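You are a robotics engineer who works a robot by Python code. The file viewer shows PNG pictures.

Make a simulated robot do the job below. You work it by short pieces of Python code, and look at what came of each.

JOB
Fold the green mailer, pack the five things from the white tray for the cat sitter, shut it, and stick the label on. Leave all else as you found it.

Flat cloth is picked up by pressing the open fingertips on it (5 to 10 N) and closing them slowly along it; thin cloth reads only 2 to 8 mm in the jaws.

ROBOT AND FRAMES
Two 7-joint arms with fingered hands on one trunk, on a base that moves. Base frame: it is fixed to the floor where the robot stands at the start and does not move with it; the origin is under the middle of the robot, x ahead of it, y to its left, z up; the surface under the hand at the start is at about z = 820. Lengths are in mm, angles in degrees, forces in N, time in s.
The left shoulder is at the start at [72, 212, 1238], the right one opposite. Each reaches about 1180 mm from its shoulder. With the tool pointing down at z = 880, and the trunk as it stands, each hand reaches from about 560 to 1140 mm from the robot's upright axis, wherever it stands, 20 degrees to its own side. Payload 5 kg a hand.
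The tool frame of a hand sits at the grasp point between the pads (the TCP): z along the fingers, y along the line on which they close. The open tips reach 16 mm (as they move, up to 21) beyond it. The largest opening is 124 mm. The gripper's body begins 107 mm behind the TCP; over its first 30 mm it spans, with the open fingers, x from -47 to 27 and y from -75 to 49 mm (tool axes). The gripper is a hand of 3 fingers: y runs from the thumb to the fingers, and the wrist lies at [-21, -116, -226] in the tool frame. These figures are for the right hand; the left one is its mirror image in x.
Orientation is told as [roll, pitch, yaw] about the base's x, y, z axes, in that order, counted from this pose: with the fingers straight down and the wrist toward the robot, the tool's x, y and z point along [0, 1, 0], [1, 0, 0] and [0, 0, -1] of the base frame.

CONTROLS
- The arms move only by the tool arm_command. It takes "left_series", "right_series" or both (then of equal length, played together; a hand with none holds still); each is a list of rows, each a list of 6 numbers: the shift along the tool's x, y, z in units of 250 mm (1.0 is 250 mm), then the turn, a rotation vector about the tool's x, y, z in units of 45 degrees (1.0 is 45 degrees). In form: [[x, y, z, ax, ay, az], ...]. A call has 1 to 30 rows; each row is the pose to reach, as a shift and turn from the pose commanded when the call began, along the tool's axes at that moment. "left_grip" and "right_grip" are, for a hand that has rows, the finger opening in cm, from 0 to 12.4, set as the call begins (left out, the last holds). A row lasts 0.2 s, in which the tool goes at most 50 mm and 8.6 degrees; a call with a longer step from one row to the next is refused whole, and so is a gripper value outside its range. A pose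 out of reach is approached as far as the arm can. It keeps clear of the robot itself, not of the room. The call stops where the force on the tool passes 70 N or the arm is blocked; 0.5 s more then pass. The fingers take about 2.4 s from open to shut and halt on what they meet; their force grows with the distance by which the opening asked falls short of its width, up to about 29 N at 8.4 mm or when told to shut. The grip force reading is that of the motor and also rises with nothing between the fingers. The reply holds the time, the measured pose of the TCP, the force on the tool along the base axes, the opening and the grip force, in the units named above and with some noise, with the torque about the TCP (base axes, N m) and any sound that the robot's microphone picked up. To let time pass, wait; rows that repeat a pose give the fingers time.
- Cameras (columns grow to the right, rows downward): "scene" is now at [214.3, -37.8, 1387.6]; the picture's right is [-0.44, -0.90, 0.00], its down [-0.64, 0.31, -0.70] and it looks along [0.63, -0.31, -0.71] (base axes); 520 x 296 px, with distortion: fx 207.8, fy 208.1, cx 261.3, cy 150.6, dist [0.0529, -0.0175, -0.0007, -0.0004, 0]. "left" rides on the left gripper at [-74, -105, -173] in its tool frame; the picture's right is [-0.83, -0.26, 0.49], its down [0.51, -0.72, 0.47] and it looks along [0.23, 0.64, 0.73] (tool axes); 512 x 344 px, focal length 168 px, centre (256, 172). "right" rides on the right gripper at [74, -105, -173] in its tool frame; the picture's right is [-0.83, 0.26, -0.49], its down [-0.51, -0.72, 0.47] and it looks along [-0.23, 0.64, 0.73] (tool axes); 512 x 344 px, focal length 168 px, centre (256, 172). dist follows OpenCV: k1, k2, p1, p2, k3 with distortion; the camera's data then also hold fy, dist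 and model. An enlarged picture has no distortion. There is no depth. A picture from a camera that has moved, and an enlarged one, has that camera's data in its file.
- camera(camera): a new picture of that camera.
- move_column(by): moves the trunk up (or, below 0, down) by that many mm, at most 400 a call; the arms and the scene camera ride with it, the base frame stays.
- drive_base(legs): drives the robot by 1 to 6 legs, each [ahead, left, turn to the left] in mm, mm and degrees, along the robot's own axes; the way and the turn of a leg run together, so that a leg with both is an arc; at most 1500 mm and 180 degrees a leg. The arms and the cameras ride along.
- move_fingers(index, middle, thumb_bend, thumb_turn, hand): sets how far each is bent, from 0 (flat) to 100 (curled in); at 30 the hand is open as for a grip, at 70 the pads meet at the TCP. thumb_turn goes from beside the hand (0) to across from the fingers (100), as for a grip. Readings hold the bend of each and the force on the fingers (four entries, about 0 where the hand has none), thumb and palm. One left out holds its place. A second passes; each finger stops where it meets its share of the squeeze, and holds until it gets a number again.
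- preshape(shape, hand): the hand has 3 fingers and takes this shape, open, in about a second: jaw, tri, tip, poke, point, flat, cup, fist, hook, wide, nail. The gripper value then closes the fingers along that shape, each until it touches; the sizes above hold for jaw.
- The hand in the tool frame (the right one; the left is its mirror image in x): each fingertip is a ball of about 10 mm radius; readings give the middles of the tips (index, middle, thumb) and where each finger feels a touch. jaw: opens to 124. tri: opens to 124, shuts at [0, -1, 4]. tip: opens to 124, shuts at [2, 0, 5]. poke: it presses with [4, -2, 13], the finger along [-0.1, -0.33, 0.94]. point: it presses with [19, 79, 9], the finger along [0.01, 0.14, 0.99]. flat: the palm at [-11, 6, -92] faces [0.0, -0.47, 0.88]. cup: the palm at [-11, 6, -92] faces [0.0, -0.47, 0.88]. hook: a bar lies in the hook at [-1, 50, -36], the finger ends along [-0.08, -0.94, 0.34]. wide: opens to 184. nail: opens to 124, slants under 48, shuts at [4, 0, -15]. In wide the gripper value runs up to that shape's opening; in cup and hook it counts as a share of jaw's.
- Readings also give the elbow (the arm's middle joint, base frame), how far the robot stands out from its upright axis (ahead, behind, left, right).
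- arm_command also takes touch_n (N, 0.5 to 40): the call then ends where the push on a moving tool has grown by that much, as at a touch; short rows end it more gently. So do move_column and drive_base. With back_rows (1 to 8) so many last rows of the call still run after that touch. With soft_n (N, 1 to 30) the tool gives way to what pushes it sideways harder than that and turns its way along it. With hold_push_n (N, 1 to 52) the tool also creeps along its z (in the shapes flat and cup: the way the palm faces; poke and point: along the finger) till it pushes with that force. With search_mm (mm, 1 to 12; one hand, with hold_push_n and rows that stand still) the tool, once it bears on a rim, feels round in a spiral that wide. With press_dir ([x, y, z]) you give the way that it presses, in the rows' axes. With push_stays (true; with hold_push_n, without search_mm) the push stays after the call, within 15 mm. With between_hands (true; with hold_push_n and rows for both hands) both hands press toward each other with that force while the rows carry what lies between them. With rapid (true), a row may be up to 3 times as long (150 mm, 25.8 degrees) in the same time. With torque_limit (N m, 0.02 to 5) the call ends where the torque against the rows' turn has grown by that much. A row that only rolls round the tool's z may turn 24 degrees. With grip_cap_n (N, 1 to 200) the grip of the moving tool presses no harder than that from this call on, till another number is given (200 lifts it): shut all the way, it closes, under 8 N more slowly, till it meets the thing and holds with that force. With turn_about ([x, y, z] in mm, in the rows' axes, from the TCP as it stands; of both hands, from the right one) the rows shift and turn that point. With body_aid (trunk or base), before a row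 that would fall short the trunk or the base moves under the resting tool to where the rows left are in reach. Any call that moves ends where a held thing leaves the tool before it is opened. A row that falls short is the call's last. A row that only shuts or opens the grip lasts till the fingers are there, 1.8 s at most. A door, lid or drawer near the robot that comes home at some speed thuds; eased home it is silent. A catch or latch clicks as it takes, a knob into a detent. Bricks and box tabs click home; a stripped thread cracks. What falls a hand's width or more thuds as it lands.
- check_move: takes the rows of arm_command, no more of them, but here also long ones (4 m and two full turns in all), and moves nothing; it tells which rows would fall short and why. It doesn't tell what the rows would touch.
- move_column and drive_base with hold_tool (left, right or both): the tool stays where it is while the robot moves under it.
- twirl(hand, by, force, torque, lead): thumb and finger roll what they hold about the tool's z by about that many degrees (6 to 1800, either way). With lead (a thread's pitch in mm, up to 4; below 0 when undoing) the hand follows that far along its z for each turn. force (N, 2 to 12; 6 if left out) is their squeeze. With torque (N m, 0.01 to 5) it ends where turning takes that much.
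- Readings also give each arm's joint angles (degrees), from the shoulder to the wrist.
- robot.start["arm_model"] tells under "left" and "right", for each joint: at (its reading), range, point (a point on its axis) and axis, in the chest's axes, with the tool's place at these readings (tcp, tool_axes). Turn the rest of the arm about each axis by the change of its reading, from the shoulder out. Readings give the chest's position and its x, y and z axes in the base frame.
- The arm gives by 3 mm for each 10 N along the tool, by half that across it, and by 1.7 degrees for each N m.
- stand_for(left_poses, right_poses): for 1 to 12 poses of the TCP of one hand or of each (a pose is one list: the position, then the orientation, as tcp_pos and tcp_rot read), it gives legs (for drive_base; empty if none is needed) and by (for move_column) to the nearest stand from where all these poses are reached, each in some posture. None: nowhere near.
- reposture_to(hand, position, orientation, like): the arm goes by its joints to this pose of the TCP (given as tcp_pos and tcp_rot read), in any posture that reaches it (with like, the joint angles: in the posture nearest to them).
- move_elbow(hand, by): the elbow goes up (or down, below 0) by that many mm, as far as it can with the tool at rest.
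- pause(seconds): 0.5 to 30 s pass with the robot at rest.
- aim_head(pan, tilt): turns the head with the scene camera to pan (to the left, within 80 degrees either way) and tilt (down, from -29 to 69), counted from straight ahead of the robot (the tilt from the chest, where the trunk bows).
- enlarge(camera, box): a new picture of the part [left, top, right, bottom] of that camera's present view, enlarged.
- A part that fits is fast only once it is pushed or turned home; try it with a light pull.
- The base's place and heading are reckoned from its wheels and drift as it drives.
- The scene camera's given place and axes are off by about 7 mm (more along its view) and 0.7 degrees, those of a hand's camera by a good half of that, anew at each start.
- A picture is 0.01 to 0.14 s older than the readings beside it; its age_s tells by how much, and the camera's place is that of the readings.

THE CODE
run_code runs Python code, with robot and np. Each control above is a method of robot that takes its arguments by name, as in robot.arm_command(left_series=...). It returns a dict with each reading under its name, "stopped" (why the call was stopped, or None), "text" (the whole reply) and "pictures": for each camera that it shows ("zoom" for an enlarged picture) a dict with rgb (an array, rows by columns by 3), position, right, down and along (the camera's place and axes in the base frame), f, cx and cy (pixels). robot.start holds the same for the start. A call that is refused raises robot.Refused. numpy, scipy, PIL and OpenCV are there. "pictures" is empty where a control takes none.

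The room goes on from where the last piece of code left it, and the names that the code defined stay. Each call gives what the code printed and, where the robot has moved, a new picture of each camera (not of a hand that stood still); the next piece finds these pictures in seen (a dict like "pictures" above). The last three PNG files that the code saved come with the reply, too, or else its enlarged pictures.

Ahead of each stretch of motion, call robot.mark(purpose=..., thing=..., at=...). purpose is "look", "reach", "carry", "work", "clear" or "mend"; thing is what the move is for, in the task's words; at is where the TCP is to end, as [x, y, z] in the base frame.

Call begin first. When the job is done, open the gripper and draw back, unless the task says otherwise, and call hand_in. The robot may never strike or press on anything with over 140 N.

Request:
begin()

```text
The code runs in /workdir/runs/start0.
time_s: 0.0
left_tcp_pos: [737.5, 51.9, 1031.0]
left_tcp_rot: [0.1, 0.0, 0.0]
left_wrist_force: [0.2, 0.2, -0.8]
left_ft_torque: [-0.02, -0.02, -0.02]
left_grip_width: 123.6
left_grip_force: 0.0
left_shape: jaw
left_bend: [30.0, 30.0, 30.0, 97.0]
left_finger forces: [0.0, 0.0, 0.0, 0.0, 0.1, 0.1]
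left_fingertips: [[-9.1, 70.7, 4.0], [16.3, 70.5, 5.2], [-0.2, -72.1, 1.3]]
left_joint angles: [69.6, 6.7, -23.2, 113.1, 9.1, -115.1, 26.6]
left_elbow: [417.8, 256.6, 905.6]
right_tcp_pos: [658.7, -551.9, 943.8]
right_tcp_rot: [-0.1, 0.0, 0.0]
right_wrist_force: [-0.4, 0.2, 0.9]
right_ft_torque: [0.03, 0.03, -0.02]
right_grip_width: 123.9
right_grip_force: 0.1
right_shape: jaw
right_bend: [30.0, 30.0, 30.0, 97.0]
right_finger forces: [0.0, 0.2, 0.0, 0.0, 0.0, 0.0]
right_fingertips: [[9.0, 71.1, 3.8], [-15.9, 72.0, 4.9], [0.2, -73.0, 1.5]]
right_joint angles: [35.8, 84.1, -12.4, 108.3, 68.9, -53.6, 24.4]
right_elbow: [112.3, -688.9, 1185.9]
trunk travel left (down, up): [-432.0, 131.0]
robot x, y, heading: [3.0, 0.7, 0.0]
stands out: [834.0, 260.0, 329.0, 765.0]
chest position: [54.0, -0.6, 1247.1]
chest axes: [[0.8886, 0.0, -0.4586], [0.0, 1.0, 0.0], [0.4586, 0.0, 0.8886]]
head pan, tilt: [-25.9, 45.3]
at 0 s; pictures: scene, right, left
```

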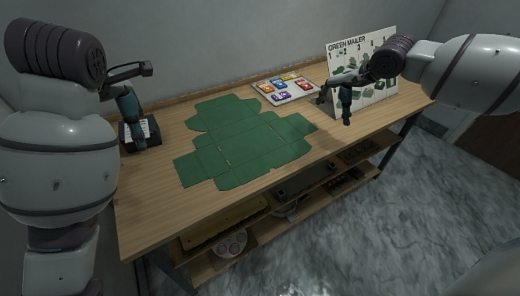

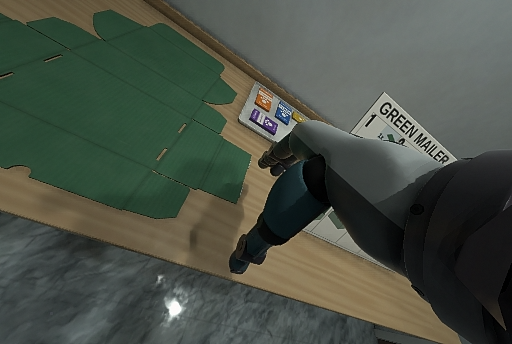

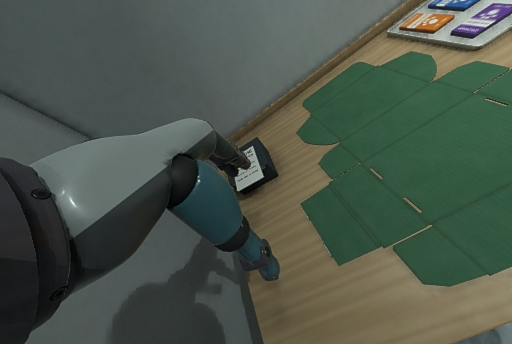

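```python
from PIL import Image
import cv2
print(robot.start.keys())
def sv(p,name):
    Image.fromarray(p['rgb']).save(name)
for nm,box in [('card',[315,15,415,125]),('blank',[160,85,330,200]),('tray',[240,60,330,115])]:
    r=robot.enlarge(camera='scene',box=box)
    p=r['pictures']['zoom']; print(p['rgb'].shape,{k:v for k,v in p.items() if k!='rgb'})
    sv(p,nm+'.png')
print(robot.start['arm_model'])
print({k:v for k,v in robot.start['pictures']['scene'].items() if k!='rgb'})
```

```text
dict_keys(['stopped', 'text', 'time_s', 'left_tcp_pos', 'left_tcp_rot', 'left_wrist_force', 'left_ft_torque', 'left_grip_width', 'left_grip_force', 'left_shape', 'left_bend', 'left_finger forces', 'left_fingertips', 'left_joint angles', 'left_elbow', 'right_tcp_pos', 'right_tcp_rot', 'right_wrist_force', 'right_ft_torque', 'right_grip_width', 'right_grip_force', 'right_shape', 'right_bend', 'right_finger forces', 'right_fingertips', 'right_joint angles', 'right_elbow', 'trunk travel left (down, up)', 'robot x, y, heading', 'stands out', 'chest position', 'chest axes', 'head pan, tilt', 'pictures', 'arm_model'])
(295, 520, 3) {'position': array([ 214.3,  -37.8, 1387.6]), 'right': array([-0.4367, -0.8996,  0.    ]), 'down': array([-0.6399,  0.3106, -0.7028]), 'along': array([ 0.6323, -0.3069, -0.7114]), 'f': 570.6, 'cx': -18.6, 'cy': 363.7, 'age_s': 0.05}
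(295, 520, 3) {'position': array([ 214.3,  -37.8, 1387.6]), 'right': array([-0.4367, -0.8996,  0.    ]), 'down': array([-0.6399,  0.3106, -0.7028]), 'along': array([ 0.6323, -0.3069, -0.7114]), 'f': 536.9, 'cx': 300.9, 'cy': 168.1, 'age_s': 0.05}
(295, 520, 3) {'position': array([ 214.3,  -37.8, 1387.6]), 'right': array([-0.4367, -0.8996,  0.    ]), 'down': array([-0.6399,  0.3106, -0.7028]), 'along': array([ 0.6323, -0.3069, -0.7114]), 'f': 1130.9, 'cx': 131.9, 'cy': 487.2, 'age_s': 0.05}
{'left': {'at': [69.63, 6.71, -23.15, 113.12, 9.12, -115.15, 26.57], 'range': [[-66.0, 170.0], [-23.0, 147.0], [-147.0, 147.0], [2.0, 144.0], [-164.0, 164.0], [-115.0, 115.0], [-172.0, 172.0]], 'point': [[20.0, 127.9, 0.0], [20.0, 211.7, 0.0], [153.6, 228.5, -49.6], [478.4, 253.6, -135.0], [509.8, 194.7, -5.3], [500.3, 73.1, 269.0], [549.9, 73.1, 245.2]], 'axis': [[0.0, -1.0, 0.0], [0.348, 0.0, 0.9375], [-0.9311, -0.1168, 0.3457], [-0.0362, -0.9132, -0.406], [0.0316, 0.405, -0.9138], [-0.194, -0.8944, -0.4031], [-0.901, -0.0001, 0.4338]], 'slides': [False, False, False, False, False, False, False], 'tcp': [706.6, 51.8, 121.7], 'tool_axes': [[-0.0001, 1.0, 0.0], [0.8887, 0.0, 0.4585], [0.4585, 0.0001, -0.8887]]}, 'right': {'at': [35.79, 84.14, -12.41, 108.26, 68.86, -53.6, 24.39], 'range': [[-66.0, 170.0], [-23.0, 147.0], [-147.0, 147.0], [2.0, 144.0], [-164.0, 164.0], [-115.0, 115.0], [-172.0, 172.0]], 'point': [[20.0, -128.0, 0.0], [20.0, -211.7, 0.0], [28.6, -354.5, -11.9], [81.5, -686.8, -25.4], [214.3, -673.5, 33.3], [470.3, -573.7, 154.5], [519.8, -573.7, 130.7]], 'axis': [[0.0, -1.0, 0.0], [-0.8112, 0.0, -0.5848], [0.0597, -0.9948, -0.0828], [-0.3937, -0.0997, 0.9138], [0.8524, 0.3325, 0.4036], [0.1789, -0.9106, 0.3724], [0.9013, -0.0001, -0.4331]], 'slides': [False, False, False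, False, False, False, False], 'tcp': [676.7, -552.4, 7.3], 'tool_axes': [[-0.0001, 1.0, -0.0003], [0.8884, 0.0002, 0.4592], [0.4592, -0.0003, -0.8884]]}}
{'position': array([ 214.3,  -37.8, 1387.6]), 'right': array([-0.4367, -0.8996,  0.    ]), 'down': array([-0.6399,  0.3106, -0.7028]), 'along': array([ 0.6323, -0.3069, -0.7114]), 'f': 207.8, 'cx': 261.3, 'cy': 150.6, 'fy': 208.1, 'dist': array([ 0.0529, -0.0175, -0.0007, -0.0004,  0.    ]), 'model': 'radial', 'age_s': 0.05}
at 0 s; pictures: card.png, blank.png, tray.png
```

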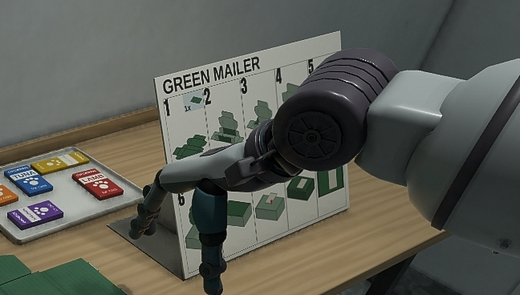

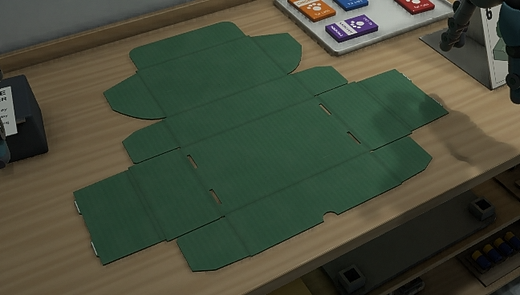

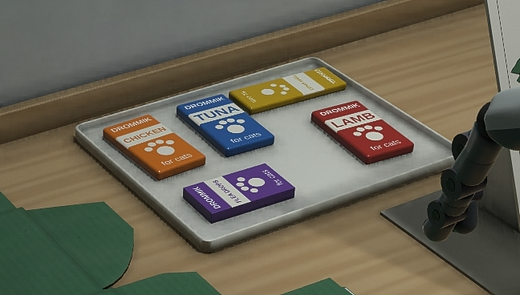

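```python
Z={}
def zoom(cam,box,name=None):
    r=robot.enlarge(camera=cam,box=box)
    p=r['pictures']['zoom']
    if name: Z[name]=p; sv(p,name+'.png')
    return p
zoom('scene',[322,25,402,70],'c1');zoom('scene',[322,70,402,120],'c2');zoom('scene',[105,105,175,160],'label')
for c in ['left','right']: print({k:v for k,v in robot.start['pictures'][c].items() if k!='rgb'})
```

```text
{'position': array([ 635.1,  -21.2, 1203.4]), 'right': array([-0.2615, -0.8297, -0.493 ]), 'down': array([-0.7217,  0.5074, -0.4711]), 'along': array([ 0.6409,  0.2326, -0.7314]), 'f': 167.6, 'cx': 256.0, 'cy': 172.0, 'age_s': 0.045}
{'position': array([ 554.9, -479. , 1115.9]), 'right': array([ 0.262 , -0.8296,  0.493 ]), 'down': array([-0.7209, -0.5079, -0.4717]), 'along': array([ 0.6417, -0.2318, -0.7311]), 'f': 167.6, 'cx': 256.0, 'cy': 172.0, 'age_s': 0.023}
at 0 s; pictures: c1.png, c2.png, label.png
```

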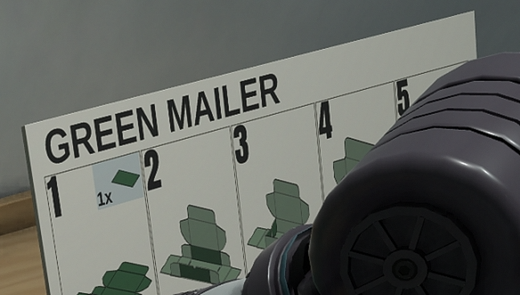

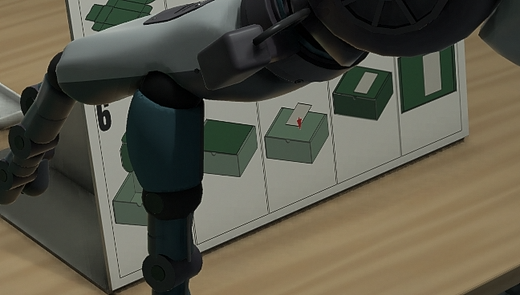

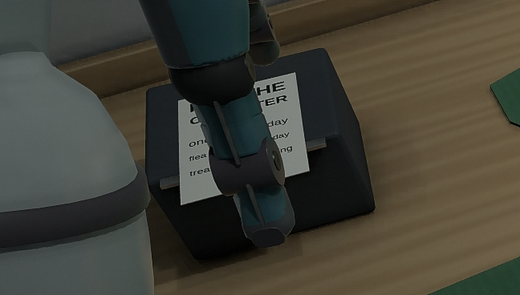

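```python
def proj(p,P):
    P=np.asarray(P,float); d=P-p['position']
    x=d@p['right']; y=d@p['down']; z=d@p['along']
    u=x/z; v=y/z
    if 'dist' in p:
        k1,k2,p1,p2,k3=p['dist']; r2=u*u+v*v; s=1+k1*r2+k2*r2*r2+k3*r2**3
        u,v=u*s+2*p1*u*v+p2*(r2+2*u*u), v*s+p1*(r2+2*v*v)+2*p2*u*v
    return np.stack([u*p['f']+p['cx'], v*p.get('fy',p['f'])+p['cy']],-1), z
def ray(p,u,v):
    if 'dist' in p:
        K=np.array([[p['f'],0,p['cx']],[0,p['fy'],p['cy']],[0,0,1]])
        a,b=cv2.undistortPoints(np.array([[[u,v]]],float),K,np.array(p['dist']))[0,0]
    else: a,b=(u-p['cx'])/p['f'],(v-p['cy'])/p['f']
    d=p['along']+a*p['right']+b*p['down']; return d/np.linalg.norm(d)
def bp(p,u,v,z=820):
    d=ray(p,u,v); return p['position']+d*(z-p['position'][2])/d[2]
def tri(obs):
    A=np.zeros((3,3));b=np.zeros(3)
    for p,u,v in obs:
        d=ray(p,u,v);M=np.eye(3)-np.outer(d,d);A+=M;b+=M@p['position']
    X=np.linalg.solve(A,b)
    return X,[float(np.linalg.norm(np.cross(X-p['position'],ray(p,u,v)))) for p,u,v in obs]
def ortho(ps,x0,x1,y0,y1,z=820,s=2,name=None,grid=50,gain=1.0):
    # picture up = +x, left = +y
    xs=np.arange(x1,x0,-1/s); ys=np.arange(y1,y0,-1/s)
    X,Y=np.meshgrid(xs,ys,indexing='ij'); P=np.stack([X,Y,np.full_like(X,z)],-1)
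    out=np.zeros(X.shape+(3,),np.uint8)
    for p in ps:
        uv,zz=proj(p,P); h,w=p['rgb'].shape[:2]
        m=(uv[...,0]>=0)&(uv[...,0]<w-1)&(uv[...,1]>=0)&(uv[...,1]<h-1)&(zz>0)
        im=cv2.remap(p['rgb'],uv[...,0].astype(np.float32)-0.0,uv[...,1].astype(np.float32)-0.0,cv2.INTER_CUBIC)
        out[m]=im[m]
    out=np.clip(out*gain,0,255).astype(np.uint8)
    if grid:
        for gx in range(int(np.ceil(x0/grid))*grid,int(x1),grid):
            r=int((x1-gx)*s); cv2.line(out,(0,r),(10,r),(255,255,0),1); cv2.putText(out,str(gx),(12,r+4),0,0.4,(255,255,0),1)
            for gy in range(int(np.ceil(y0/grid))*grid,int(y1),grid):
                c=int((y1-gy)*s); cv2.drawMarker(out,(c,r),(255,255,0),cv2.MARKER_CROSS,5,1)
        for gy in range(int(np.ceil(y0/grid))*grid,int(y1),grid):
            c=int((y1-gy)*s); cv2.putText(out,str(gy),(c-14,12),0,0.4,(255,255,0),1)
    if name: Image.fromarray(out).save(name+'.png')
    return out
def tiles(cam,box,w=80,h=45):
    ps=[]
    for t in np.arange(box[1],box[3],h*0.85):
        for l in np.arange(box[0],box[2],w*0.85):
            W,H=(520,296) if cam=='scene' else (512,344)
            l2=min(l,W-w);t2=min(t,H-h)
            ps.append(zoom(cam,[int(l2),int(t2),int(l2+w),int(t2+h)]))
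    return ps
T0=tiles('scene',[110,60,340,200])
S0=robot.start['pictures']
_=ortho([S0['scene']]+T0,480,1080,-620,160,name='o_scene',s=1.6,gain=1.5)
TR0=tiles('right',[0,0,310,225],w=120,h=80)
_=ortho([S0['right']]+TR0,480,1080,-620,160,name='o_right',s=1.6,gain=1.5)
TL0=tiles('left',[220,0,512,290],w=120,h=80)
_=ortho([S0['left']]+TL0,480,1080,-620,160,name='o_left',s=1.6,gain=1.5)
```

```text
at 0 s; pictures: o_scene.png, o_right.png, o_left.png
```

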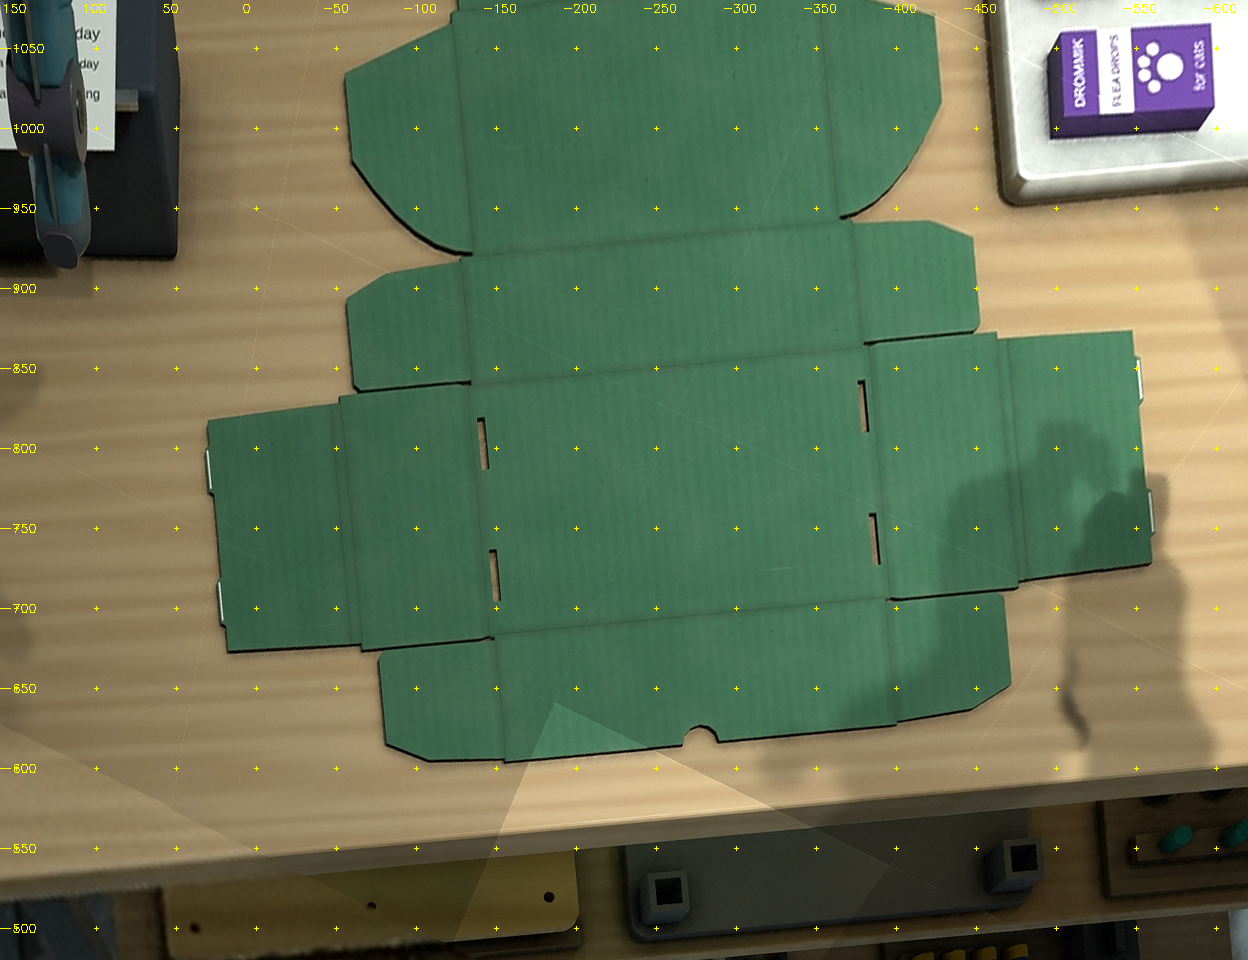

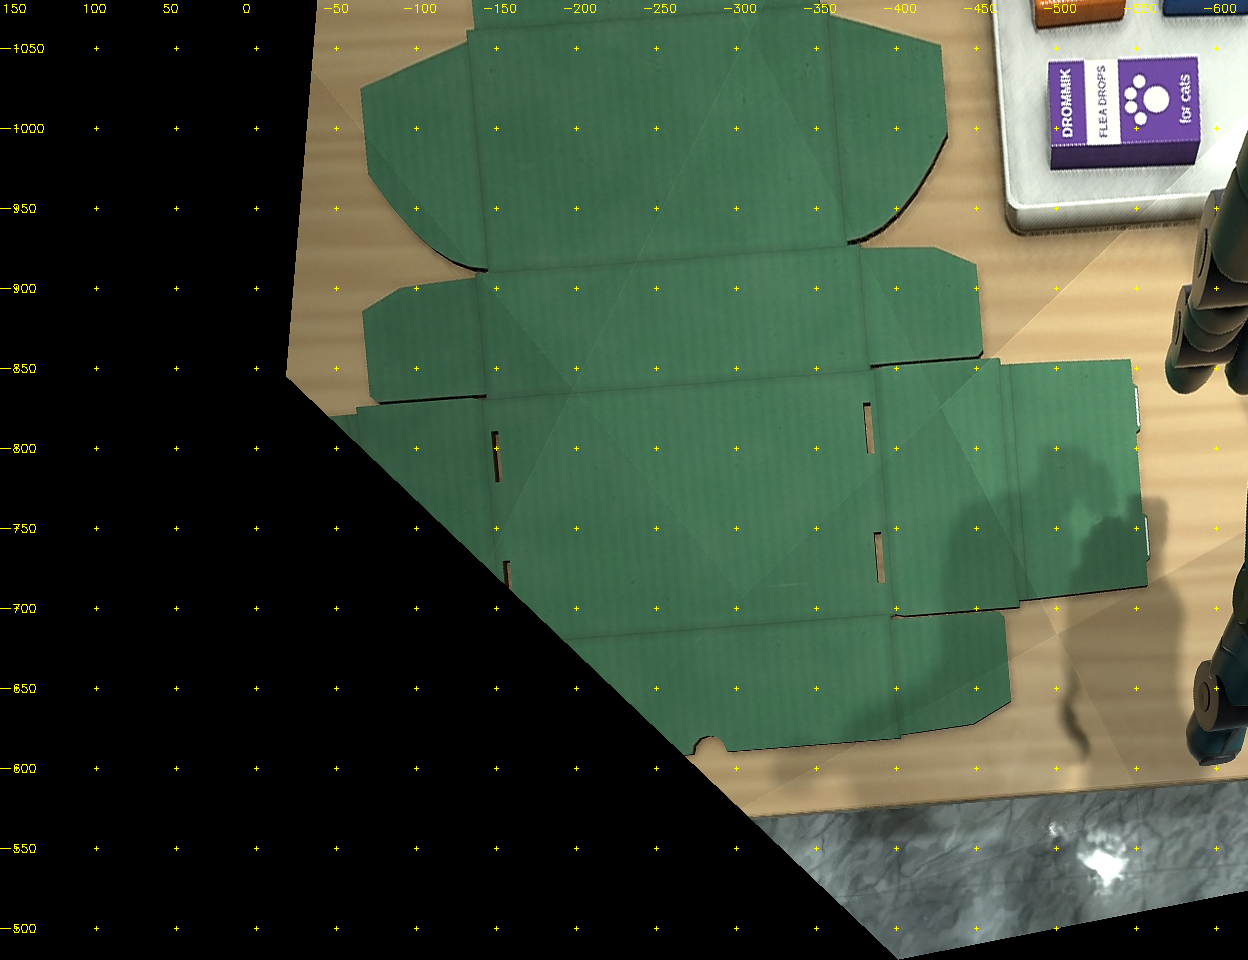

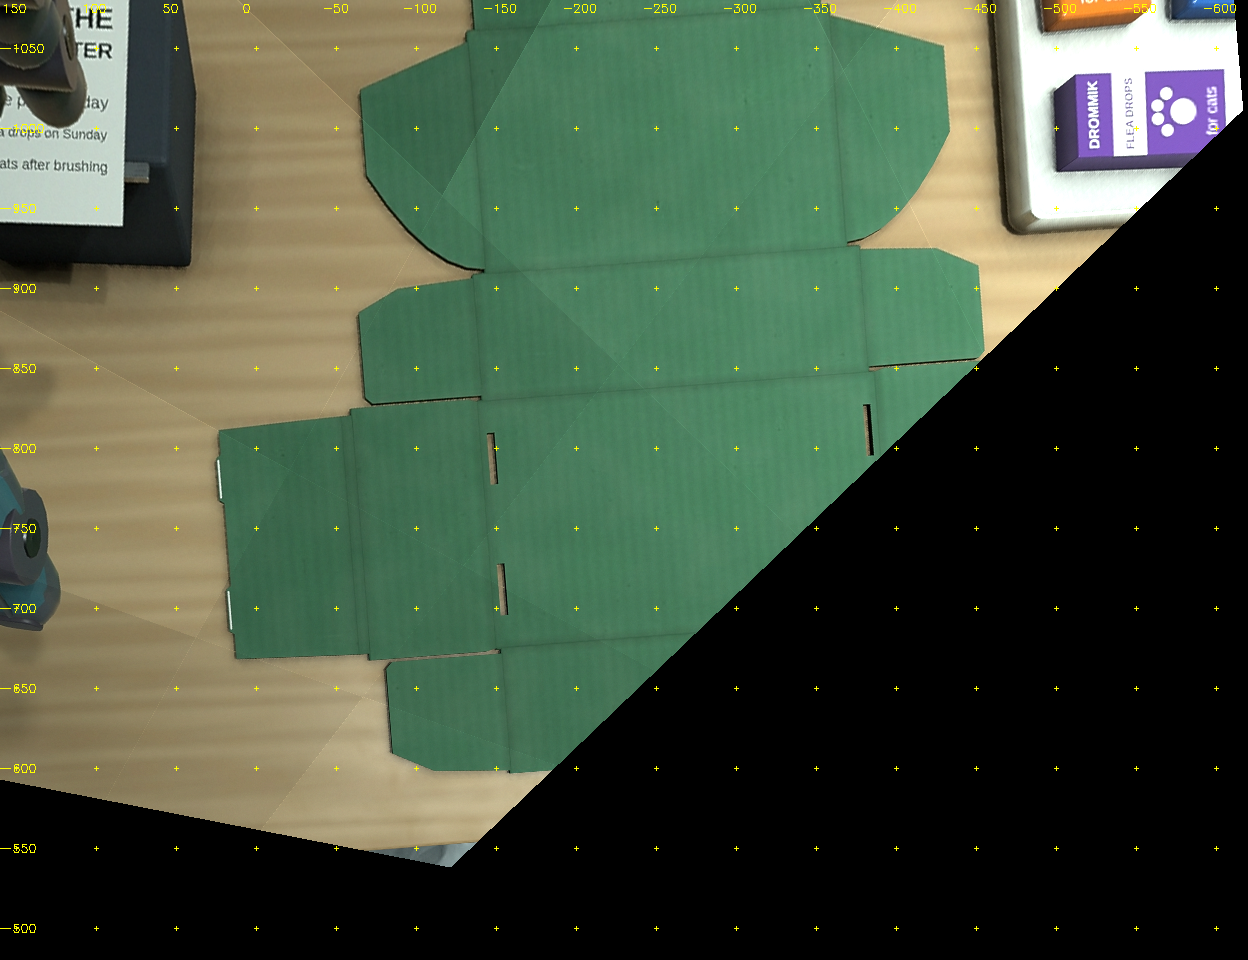

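```python
_=ortho([S0['scene']]+T0,850,1350,-900,250,name='o_scene2',s=1.1,gain=1.5)
zoom('scene',[170,150,240,195],'e1');zoom('right',[150,110,270,220],'e2')
```

```text
at 0 s; pictures: o_scene2.png, e1.png, e2.png
```

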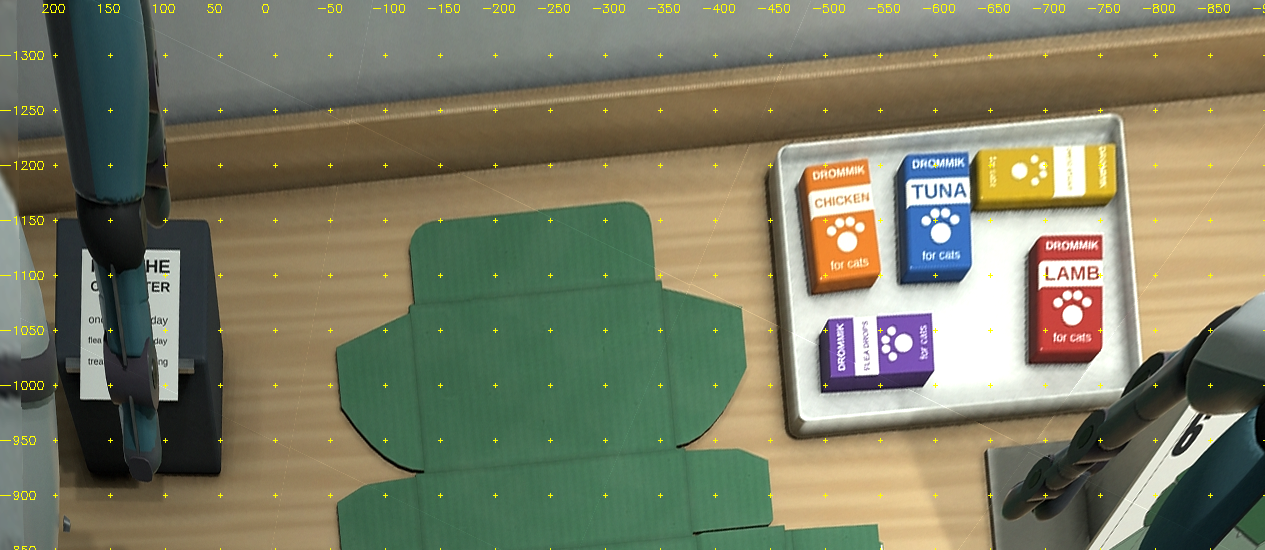

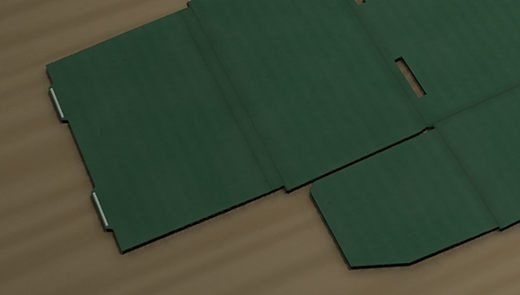

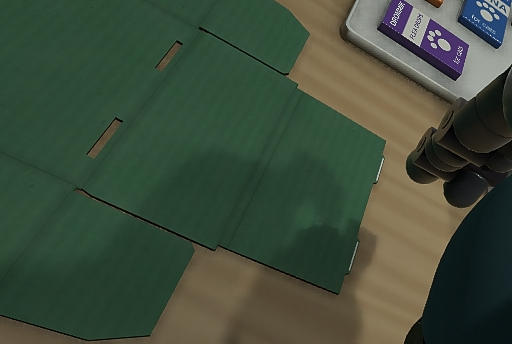

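```python
zoom('right',[215,225,290,280],'f1');zoom('left',[225,225,300,290],'f2');zoom('right',[245,130,320,185],'f3')
p=S0['scene']
for n,(u,v) in dict(bl=(336,117),br=(399,93),plate=(313,102)).items(): print(n,bp(p,u,v))
print(robot.start['text'])
```

```text
bl [ 763.02626679 -680.06445868  820.        ]
br [  782.85357764 -1099.02866599   820.        ]
plate [ 910.76261804 -660.48388308  820.        ]
time_s: 0.0
left_tcp_pos: [737.5, 51.9, 1031.0]
left_tcp_rot: [0.1, 0.0, 0.0]
left_wrist_force: [0.2, 0.2, -0.8]
left_ft_torque: [-0.02, -0.02, -0.02]
left_grip_width: 123.6
left_grip_force: 0.0
left_shape: jaw
left_bend: [30.0, 30.0, 30.0, 97.0]
left_finger forces: [0.0, 0.0, 0.0, 0.0, 0.1, 0.1]
left_fingertips: [[-9.1, 70.7, 4.0], [16.3, 70.5, 5.2], [-0.2, -72.1, 1.3]]
left_joint angles: [69.6, 6.7, -23.2, 113.1, 9.1, -115.1, 26.6]
left_elbow: [417.8, 256.6, 905.6]
right_tcp_pos: [658.7, -551.9, 943.8]
right_tcp_rot: [-0.1, 0.0, 0.0]
right_wrist_force: [-0.4, 0.2, 0.9]
right_ft_torque: [0.03, 0.03, -0.02]
right_grip_width: 123.9
right_grip_force: 0.1
right_shape: jaw
right_bend: [30.0, 30.0, 30.0, 97.0]
right_finger forces: [0.0, 0.2, 0.0, 0.0, 0.0, 0.0]
right_fingertips: [[9.0, 71.1, 3.8], [-15.9, 72.0, 4.9], [0.2, -73.0, 1.5]]
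right_joint angles: [35.8, 84.1, -12.4, 108.3, 68.9, -53.6, 24.4]
right_elbow: [112.3, -688.9, 1185.9]
trunk travel left (down, up): [-432.0, 131.0]
robot x, y, heading: [3.0, 0.7, 0.0]
stands out: [834.0, 260.0, 329.0, 765.0]
chest position: [54.0, -0.6, 1247.1]
chest axes: [[0.8886, 0.0, -0.4586], [0.0, 1.0, 0.0], [0.4586, 0.0, 0.8886]]
head pan, tilt: [-25.9, 45.3]
at 0 s; pictures: f1.png, f2.png, f3.png
```

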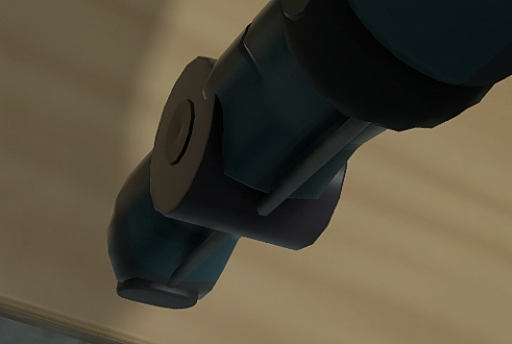

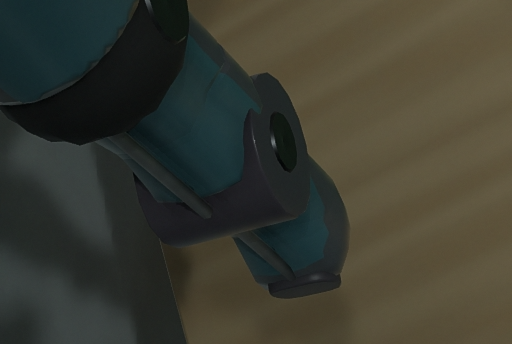

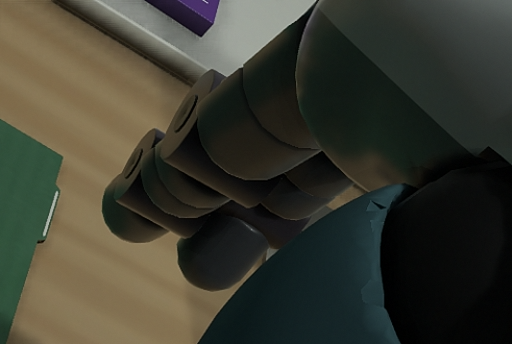

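```python
from scipy.spatial.transform import Rotation as Ro, Slerp
R0=np.array([[0,1,0],[1,0,0],[0,0,-1.]]).T
def rpy2R(r): return Ro.from_euler('xyz',r,degrees=True).as_matrix()@R0
def R2rpy(R): return Ro.from_matrix(R@R0.T).as_euler('xyz',degrees=True)
ST=dict(robot.start)
CMD={h:(np.array(ST[h+'_tcp_pos'],float),rpy2R(ST[h+'_tcp_rot'])) for h in ['left','right']}
AM=robot.start['arm_model']
def fk(h,q,st=None):
    st=st or ST
    m=AM[h]; R=np.eye(3); t=np.zeros(3); pts=[]
    for i in range(7):
        a=np.array(m['axis'][i]); a=a/np.linalg.norm(a); p=np.array(m['point'][i])
        pts.append(R@p+t)
        Ri=Ro.from_rotvec(a*np.radians(q[i]-m['at'][i])).as_matrix()
        t=t+R@(p-Ri@p); R=R@Ri
    C=np.array(st['chest axes']).T; c=np.array(st['chest position'])
    return C@(R@np.array(m['tcp'])+t)+c, C@R@np.array(m['tool_axes']).T, [C@p+c for p in pts]
for h in ['left','right']:
    p,R,pts=fk(h,ST[h+'_joint angles']); print(p.round(1),R2rpy(R).round(1)); print(np.array(pts).round(0))
zs=zoom('scene',[318,32,348,52]); zr=zoom('right',[370,82,410,110]); sv(zs,'a.png'); sv(zr,'b.png')
print(tri([(S0['scene'],326.5,42.5),(S0['right'],384,91.5)]))
```

```text
[ 737.7   50.8 1030.7] [ 0.  0. -0.]
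[[  72.  127. 1238.]
 [  72.  211. 1238.]
 [ 168.  228. 1133.]
 [ 417.  253.  908.]
 [ 504.  194. 1008.]
 [ 622.   72. 1256.]
 [ 655.   72. 1212.]]
[ 658.7 -552.2  943.3] [ 0.1 -0.   0. ]
[[  72. -129. 1238.]
 [  72. -212. 1238.]
 [  74. -355. 1223.]
 [ 115. -687. 1187.]
 [ 260. -674. 1178.]
 [ 543. -574. 1169.]
 [ 576. -574. 1125.]]
(array([ 928.87552194, -678.13037161, 1078.92087532]), [4.6548357975777375, 4.654835797578])
at 0 s; pictures: a.png, b.png
```

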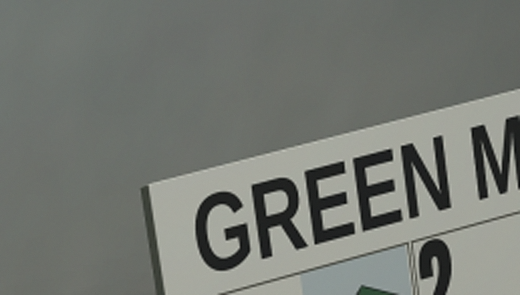

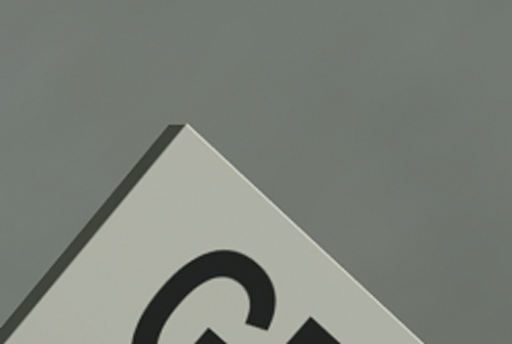

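```python
def asR(r):
    r=np.asarray(r,float); return r if r.shape==(3,3) else rpy2R(r)
def meas(h): return np.array(ST[h+'_tcp_pos'],float), rpy2R(ST[h+'_tcp_rot'])
def sync(h): CMD[h]=meas(h)
def dense(h,wps,smooth=0):
    P=[CMD[h][0]]+[np.asarray(w[0],float) for w in wps]
    Rs=[CMD[h][1]]
    for w in wps: Rs.append(asR(w[1]) if w[1] is not None else Rs[-1])
    return np.array(P),Ro.from_matrix(np.array(Rs))
def plan(wl=None,wr=None,v=35,w=6.5,n=None,lock=False,blend=0.0):
    # returns {hand:[(p,R),...]} ; lock: waypoint k of both hands is passed at the same time
    D={h:dense(h,x) for h,x in (('left',wl),('right',wr)) if x}
    cost={}
    for h,(P,Rs) in D.items():
        dl=np.linalg.norm(np.diff(P,axis=0),axis=1)/v
        da=np.degrees((Rs[:-1].inv()*Rs[1:]).magnitude())/w
        cost[h]=np.maximum(np.maximum(dl,da),1e-4)
    if lock and len(D)==2:
        c=np.maximum(cost['left'],cost['right']); cost={h:c for h in D}
    N=n or max(1,int(np.ceil(max(c.sum() for c in cost.values())-1e-3)))
    out={}
    for h,(P,Rs) in D.items():
        s=np.r_[0,np.cumsum(cost[h])]; s/=s[-1]
        t=np.linspace(0,1,N+1)
        pp=np.stack([np.interp(t,s,P[:,k]) for k in range(3)],1)
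        rr=Slerp(s,Rs)(np.clip(t,0,1)).as_matrix()
        for _ in range(int(blend)):
            pp[1:-1]=0.25*pp[:-2]+0.5*pp[1:-1]+0.25*pp[2:]
        out[h]=list(zip(pp[1:],rr[1:]))
    return out
def rows_of(h,poses):
    p0,Rr=CMD[h]
    return [list(map(float,np.r_[Rr.T@(p-p0)/250, Ro.from_matrix(Rr.T@R).as_rotvec(degrees=True)/45])) for p,R in poses]
def show(r,hands=('left','right'),full=False):
    if r.get('stopped'): print('STOPPED:',r['stopped'])
    for h in hands:
        print(h[0].upper(),'p',r[h+'_tcp_pos'],'r',r[h+'_tcp_rot'],'F',r[h+'_wrist_force'],'w',r[h+'_grip_width'],'gf',r[h+'_grip_force'],'ff',r[h+'_finger forces'])
        if full: print('   q',r[h+'_joint angles'],'el',r[h+'_elbow'],'bend',r[h+'_bend'],'tips',r[h+'_fingertips'])
    known=('time_s','left_','right_','trunk travel','robot x','stands out','chest ','head pan')
    for l in r['text'].split('\n'):
        if l.strip() and (not l.startswith(known) or 'touch' in l): print('  >',l)
def upd(r):
    ST.update({k:v for k,v in r.items() if k not in('pictures',)}); return r
def run(pl,quiet=False,hold=0,**kw):
    pl={h:list(v)+[v[-1]]*hold for h,v in pl.items()}
    N=len(next(iter(pl.values()))); r=None
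    k=int(np.ceil(N/30)); cuts=np.linspace(0,N,k+1).astype(int)
    for a,b in zip(cuts[:-1],cuts[1:]):
        args={h+'_series':rows_of(h,v[a:b]) for h,v in pl.items()}
        r=upd(robot.arm_command(**args,**kw))
        for h,v in pl.items():
            if r['stopped'] or 'hold_push_n' in kw or 'soft_n' in kw: sync(h)
            else:
                CMD[h]=v[b-1]
                e=np.linalg.norm(meas(h)[0]-CMD[h][0]); ea=np.degrees(Ro.from_matrix(meas(h)[1].T@CMD[h][1]).magnitude())
                if e>6 or ea>3: print('!! off',h,round(e,1),round(ea,1)); sync(h)
        if r['stopped']: break
    if not quiet: show(r,tuple(pl.keys()))
    return r
def chk(pl):
    N=len(next(iter(pl.values())))
    idx=np.unique(np.linspace(0,N-1,min(N,30)).round().astype(int))
    r=robot.check_move(**{h+'_series':rows_of(h,[v[i] for i in idx]) for h,v in pl.items()})
    print(r['text']); return r
pl=plan([([770,85,990],[0,0,-50])],[([610,-90,930],[0,0,10])])
print(len(pl['left'])); _=chk(pl)
```

```text
14
every row is in reach
left fingertips at the last pose, as now bent (base frame): [[809.0, 25.0, 986.0], [829.0, 41.0, 985.0], [724.0, 140.0, 988.0]]
right fingertips at the last pose, as now bent (base frame): [[679.0, -69.0, 926.0], [684.0, -94.0, 925.0], [539.0, -103.0, 928.0]]
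at 0 s; pictures: scene
```

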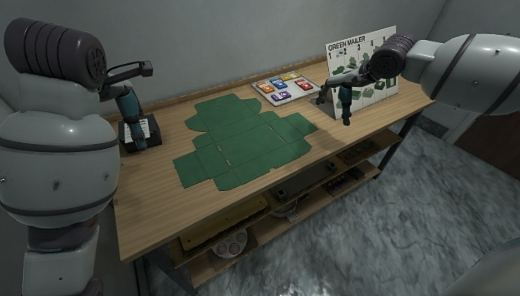

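```python
robot.mark(purpose='reach',thing='green mailer',at=[610,-90,930])
r=upd(robot.preshape(shape='nail',hand='right')); show(r,('right',),True)
r=run(pl,quiet=True,left_grip=0.3,right_grip=3.6); show(r,full=True)
a=zoom('scene',[322,22,402,72],'c1'); b=zoom('scene',[322,70,402,120],'c2')
```

```text
R p [658.7, -551.9, 943.8] r [-0.1, 0.0, 0.0] F [-0.1, -0.4, -0.3] w 118.6 gf 0.0 ff [0.1, 0.1, 0.0, 0.1, 0.0, 0.0]
   q [35.8, 84.2, -12.4, 108.3, 68.8, -53.6, 24.4] el [112.3, -688.9, 1185.9] bend [32.0, 90.0, 30.0, 97.0] tips [[1.3, 66.2, 4.4], [-12.9, -4.0, -51.1], [0.2, -73.0, 1.5]]
STOPPED: stopped in row 6 (left hand): the arm was blocked (forearm on something outside); the commanded pose is now the measured one
L p [745.9, 54.6, 1025.0] r [0.1, 0.0, -13.3] F [0.6, -0.7, 0.2] w 66.9 gf 0.1 ff [0.1, 0.0, 0.1, 0.0, 0.0, 0.0]
   q [70.1, 11.3, -23.2, 111.8, 21.4, -108.8, 19.9] el [416.5, 290.0, 913.1] bend [49.0, 51.0, 47.0, 99.0] tips [[-8.3, 42.1, 4.5], [14.8, 39.7, 5.3], [-1.1, -45.4, 4.1]]
R p [648.0, -432.2, 939.8] r [0.0, -0.6, 2.3] F [-0.8, 0.4, -0.5] w 35.9 gf 2.8 ff [0.0, 0.1, 0.0, 0.1, 0.1, 0.0]
   q [43.0, 74.3, -16.3, 119.7, 56.6, -65.5, 34.0] el [143.9, -668.6, 1115.9] bend [71.0, 95.0, 50.0, 100.0] tips [[4.2, 26.7, -14.5], [-13.2, -4.4, -60.2], [2.6, -29.6, -16.5]]
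  > left joints allow a turn about the tool's z of: [210.0, -20.0]
  > right joints allow a turn about the tool's z of: [130.0, -200.0]
  > the left forearm leant on something, up to 61 N
  > hardest press of base, trunk or arm so far: 60 N
  > stops so far: 1
  > stopped in row 6 (left hand): the arm was blocked (forearm on something outside); the commanded pose is now the measured one
at 4 s; hardest press of base, trunk or arm so far: 60 N; pictures: scene, right, left, c1.png, c2.png
```

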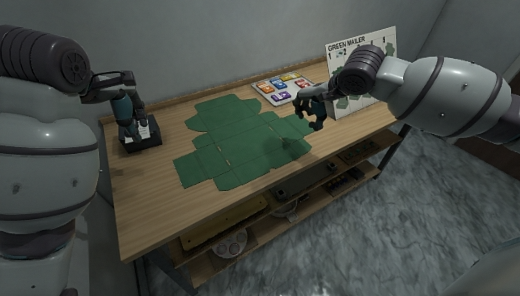

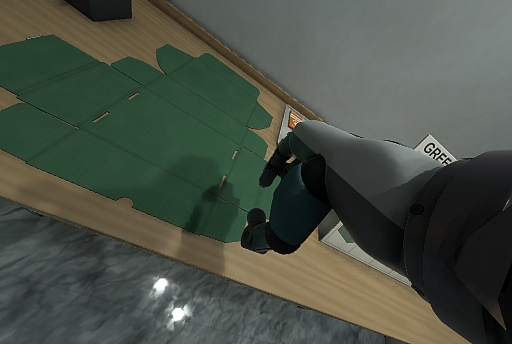

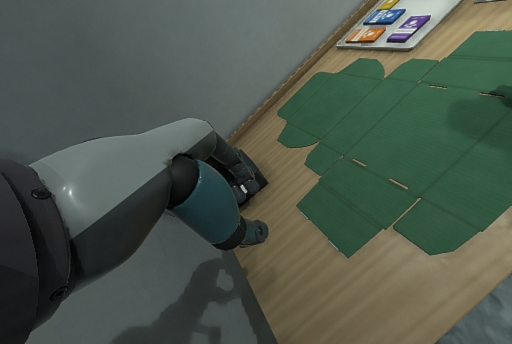

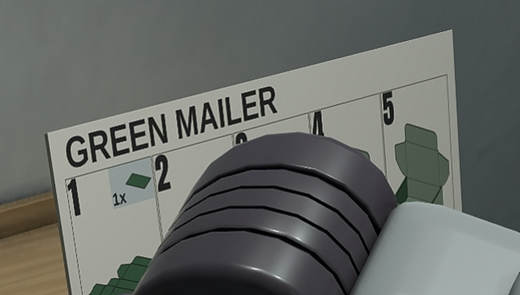

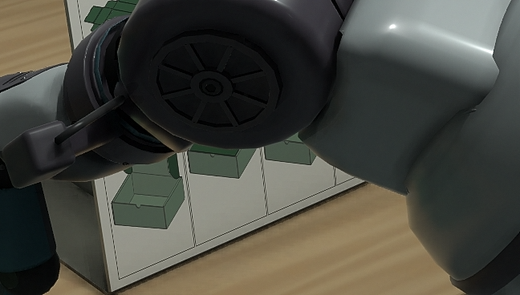

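```python
S1=dict(seen)
print({k:v for k,v in ST.items() if k not in('text','arm_model')})
p=S1['scene']
for uv in [(100,125),(108,180),(119,260)]: print('scene',bp(p,*uv))
p=S1['left']
for uv in [(235,250),(278,340)]: print('left',bp(p,*uv))
im=np.clip(S1['scene']['rgb'].astype(float)*1.8,0,255).astype(np.uint8); Image.fromarray(im).resize((1300,740),Image.LANCZOS).save('a.png')
im=np.clip(S1['left']['rgb'].astype(float)*1.8,0,255).astype(np.uint8); Image.fromarray(im).resize((1024,688),Image.LANCZOS).save('b.png')
```

```text
{'stopped': 'stopped in row 6 (left hand): the arm was blocked (forearm on something outside); the commanded pose is now the measured one', 'time_s': 3.2, 'left_tcp_pos': [745.9, 54.6, 1025.0], 'left_tcp_rot': [0.1, 0.0, -13.3], 'left_wrist_force': [0.6, -0.7, 0.2], 'left_ft_torque': [-0.03, 0.03, -0.02], 'left_grip_width': 66.9, 'left_grip_force': 0.1, 'left_shape': 'jaw', 'left_bend': [49.0, 51.0, 47.0, 99.0], 'left_finger forces': [0.1, 0.0, 0.1, 0.0, 0.0, 0.0], 'left_fingertips': [[-8.3, 42.1, 4.5], [14.8, 39.7, 5.3], [-1.1, -45.4, 4.1]], 'left_joint angles': [70.1, 11.3, -23.2, 111.8, 21.4, -108.8, 19.9], 'left_elbow': [416.5, 290.0, 913.1], 'right_tcp_pos': [648.0, -432.2, 939.8], 'right_tcp_rot': [0.0, -0.6, 2.3], 'right_wrist_force': [-0.8, 0.4, -0.5], 'right_ft_torque': [-0.03, 0.0, -0.03], 'right_grip_width': 35.9, 'right_grip_force': 2.8, 'right_shape': 'nail', 'right_bend': [71.0, 95.0, 50.0, 100.0], 'right_finger forces': [0.0, 0.1, 0.0, 0.1, 0.1, 0.0], 'right_fingertips': [[4.2, 26.7, -14.5], [-13.2, -4.4, -60.2], [2.6, -29.6, -16.5]], 'right_joint angles': [43.0, 74.3, -16.3, 119.7, 56.6, -65.5, 34.0], 'right_elbow': [143.9, -668.6, 1115.9], 'trunk travel left (down, up)': [-433.0, 130.0], 'robot x, y, heading': [3.0, 0.7, 0.0], 'stands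 out': [833.0, 260.0, 369.0, 761.0], 'chest position': [53.0, -0.8, 1248.2], 'chest axes': [[0.8895, 0.0004, -0.457], [-0.0001, 1.0, 0.0007], [0.457, -0.0006, 0.8895]], 'head pan, tilt': [-25.9, 45.3], 'pictures': {'scene': {'position': array([ 214.3,  -37.8, 1387.6]), 'right': array([-0.4367, -0.8996,  0.    ]), 'down': array([-0.6399,  0.3106, -0.7028]), 'along': array([ 0.6323, -0.3069, -0.7114]), 'f': 207.8, 'cx': 261.3, 'cy': 150.6, 'fy': 208.1, 'dist': array([ 0.0529, -0.0175, -0.0007, -0.0004,  0.    ]), 'model': 'radial', 'age_s': 0.05, 'rgb': array([[[71, 78, 78],
        [71, 78, 79],
        [72, 80, 79],
        ...,
        [82, 89, 88],
        [82, 89, 88],
        [82, 90, 88]],

       [[72, 79, 80],
        [72, 79, 80],
        [72, 79, 79],
        ...,
        [83, 90, 89],
        [83, 90, 88],
        [84, 90, 89]],

       [[72, 79, 79],
        [71, 78, 79],
        [72, 80, 79],
        ...,
        [81, 88, 88],
        [84, 90, 90],
        [86, 91, 91]],

       ...,

       [[46, 50, 50],
        [46, 49, 49],
        [45, 49, 49],
        ...,
        [70, 75, 72],
        [69, 75, 71],
        [71, 76, 73]],

       [[45, 48, 49],
        [46, 49, 49],
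        [45, 49, 49],
        ...,
        [68, 73, 70],
        [70, 75, 72],
        [69, 74, 71]],

       [[44, 47, 48],
        [44, 47, 48],
        [45, 48, 48],
        ...,
        [67, 73, 70],
        [67, 72, 70],
        [70, 74, 72]]], shape=(296, 520, 3), dtype=uint8)}, 'right': {'position': array([ 554.9, -479. , 1115.9]), 'right': array([ 0.262 , -0.8296,  0.493 ]), 'down': array([-0.7209, -0.5079, -0.4717]), 'along': array([ 0.6417, -0.2318, -0.7311]), 'f': 167.6, 'cx': 256.0, 'cy': 172.0, 'age_s': 0.023, 'rgb': array([[[ 97,  85,  62],
        [100,  88,  63],
        [100,  88,  63],
        ...,
        [109, 119, 116],
        [110, 119, 116],
        [111, 120, 115]],

       [[ 93,  81,  58],
        [ 96,  84,  60],
        [ 99,  86,  62],
        ...,
        [110, 119, 116],
        [111, 119, 116],
        [111, 120, 117]],

       [[ 93,  80,  57],
        [ 95,  82,  59],
        [ 96,  83,  60],
        ...,
        [110, 118, 116],
        [111, 119, 118],
        [110, 119, 118]],

       ...,

       [[ 63,  71,  72],
        [ 63,  70,  71],
        [ 62,  70,  70],
        ...,
        [ 11,  13,  13],
        [ 13,  14,  15],
        [ 10,  10,  11]],

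       [[ 64,  72,  72],
        [ 64,  72,  71],
        [ 64,  71,  71],
        ...,
        [ 11,  13,  13],
        [ 13,  14,  14],
        [ 10,   9,  11]],

       [[ 65,  73,  72],
        [ 65,  73,  72],
        [ 67,  74,  74],
        ...,
        [ 10,  12,  12],
        [ 12,  13,  14],
        [ 10,  10,  12]]], shape=(344, 512, 3), dtype=uint8)}, 'left': {'position': array([ 635.1,  -21.2, 1203.4]), 'right': array([-0.2615, -0.8297, -0.493 ]), 'down': array([-0.7217,  0.5074, -0.4711]), 'along': array([ 0.6409,  0.2326, -0.7314]), 'f': 167.6, 'cx': 256.0, 'cy': 172.0, 'age_s': 0.045, 'rgb': array([[[ 69,  80,  78],
        [ 69,  79,  78],
        [ 67,  77,  77],
        ...,
        [185, 196, 186],
        [185, 196, 187],
        [185, 197, 187]],

       [[ 68,  79,  77],
        [ 68,  79,  78],
        [ 68,  79,  78],
        ...,
        [184, 196, 187],
        [184, 196, 186],
        [183, 195, 185]],

       [[ 68,  79,  78],
        [ 67,  78,  77],
        [ 68,  79,  78],
        ...,
        [190, 200, 195],
        [188, 198, 192],
        [189, 199, 193]],

       ...,

       [[ 25,  26,  28],
        [ 24,  25,  26],
        [ 24,  25,  26],
        ...,
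        [ 98, 112, 112],
        [ 98, 112, 113],
        [ 98, 112, 113]],

       [[ 24,  25,  26],
        [ 23,  24,  25],
        [ 23,  24,  25],
        ...,
        [ 98, 112, 113],
        [ 98, 112, 112],
        [ 96, 110, 111]],

       [[ 23,  25,  26],
        [ 23,  24,  25],
        [ 24,  25,  26],
        ...,
        [ 97, 111, 111],
        [ 97, 111, 111],
        [ 96, 110, 111]]], shape=(344, 512, 3), dtype=uint8)}}, "left joints allow a turn about the tool's z of": [210.0, -20.0], "right joints allow a turn about the tool's z of": [130.0, -200.0], 'the left forearm leant on something, up to 61 N': '', 'hardest press of base, trunk or arm so far': '60 N', 'stops so far': 1, 'stopped in row 6 (left hand)': 'the arm was blocked (forearm on something outside); the commanded pose is now the measured one'}
scene [1156.5115647   267.27078382  820.        ]
scene [817.9277947  232.37500026 820.        ]
scene [530.25324195 201.58492215 820.        ]
left [823.75433012 212.97485357 820.        ]
left [637.38581371 199.97250801 820.        ]
at 4 s; hardest press of base, trunk or arm so far: 60 N; pictures: a.png, b.png
```

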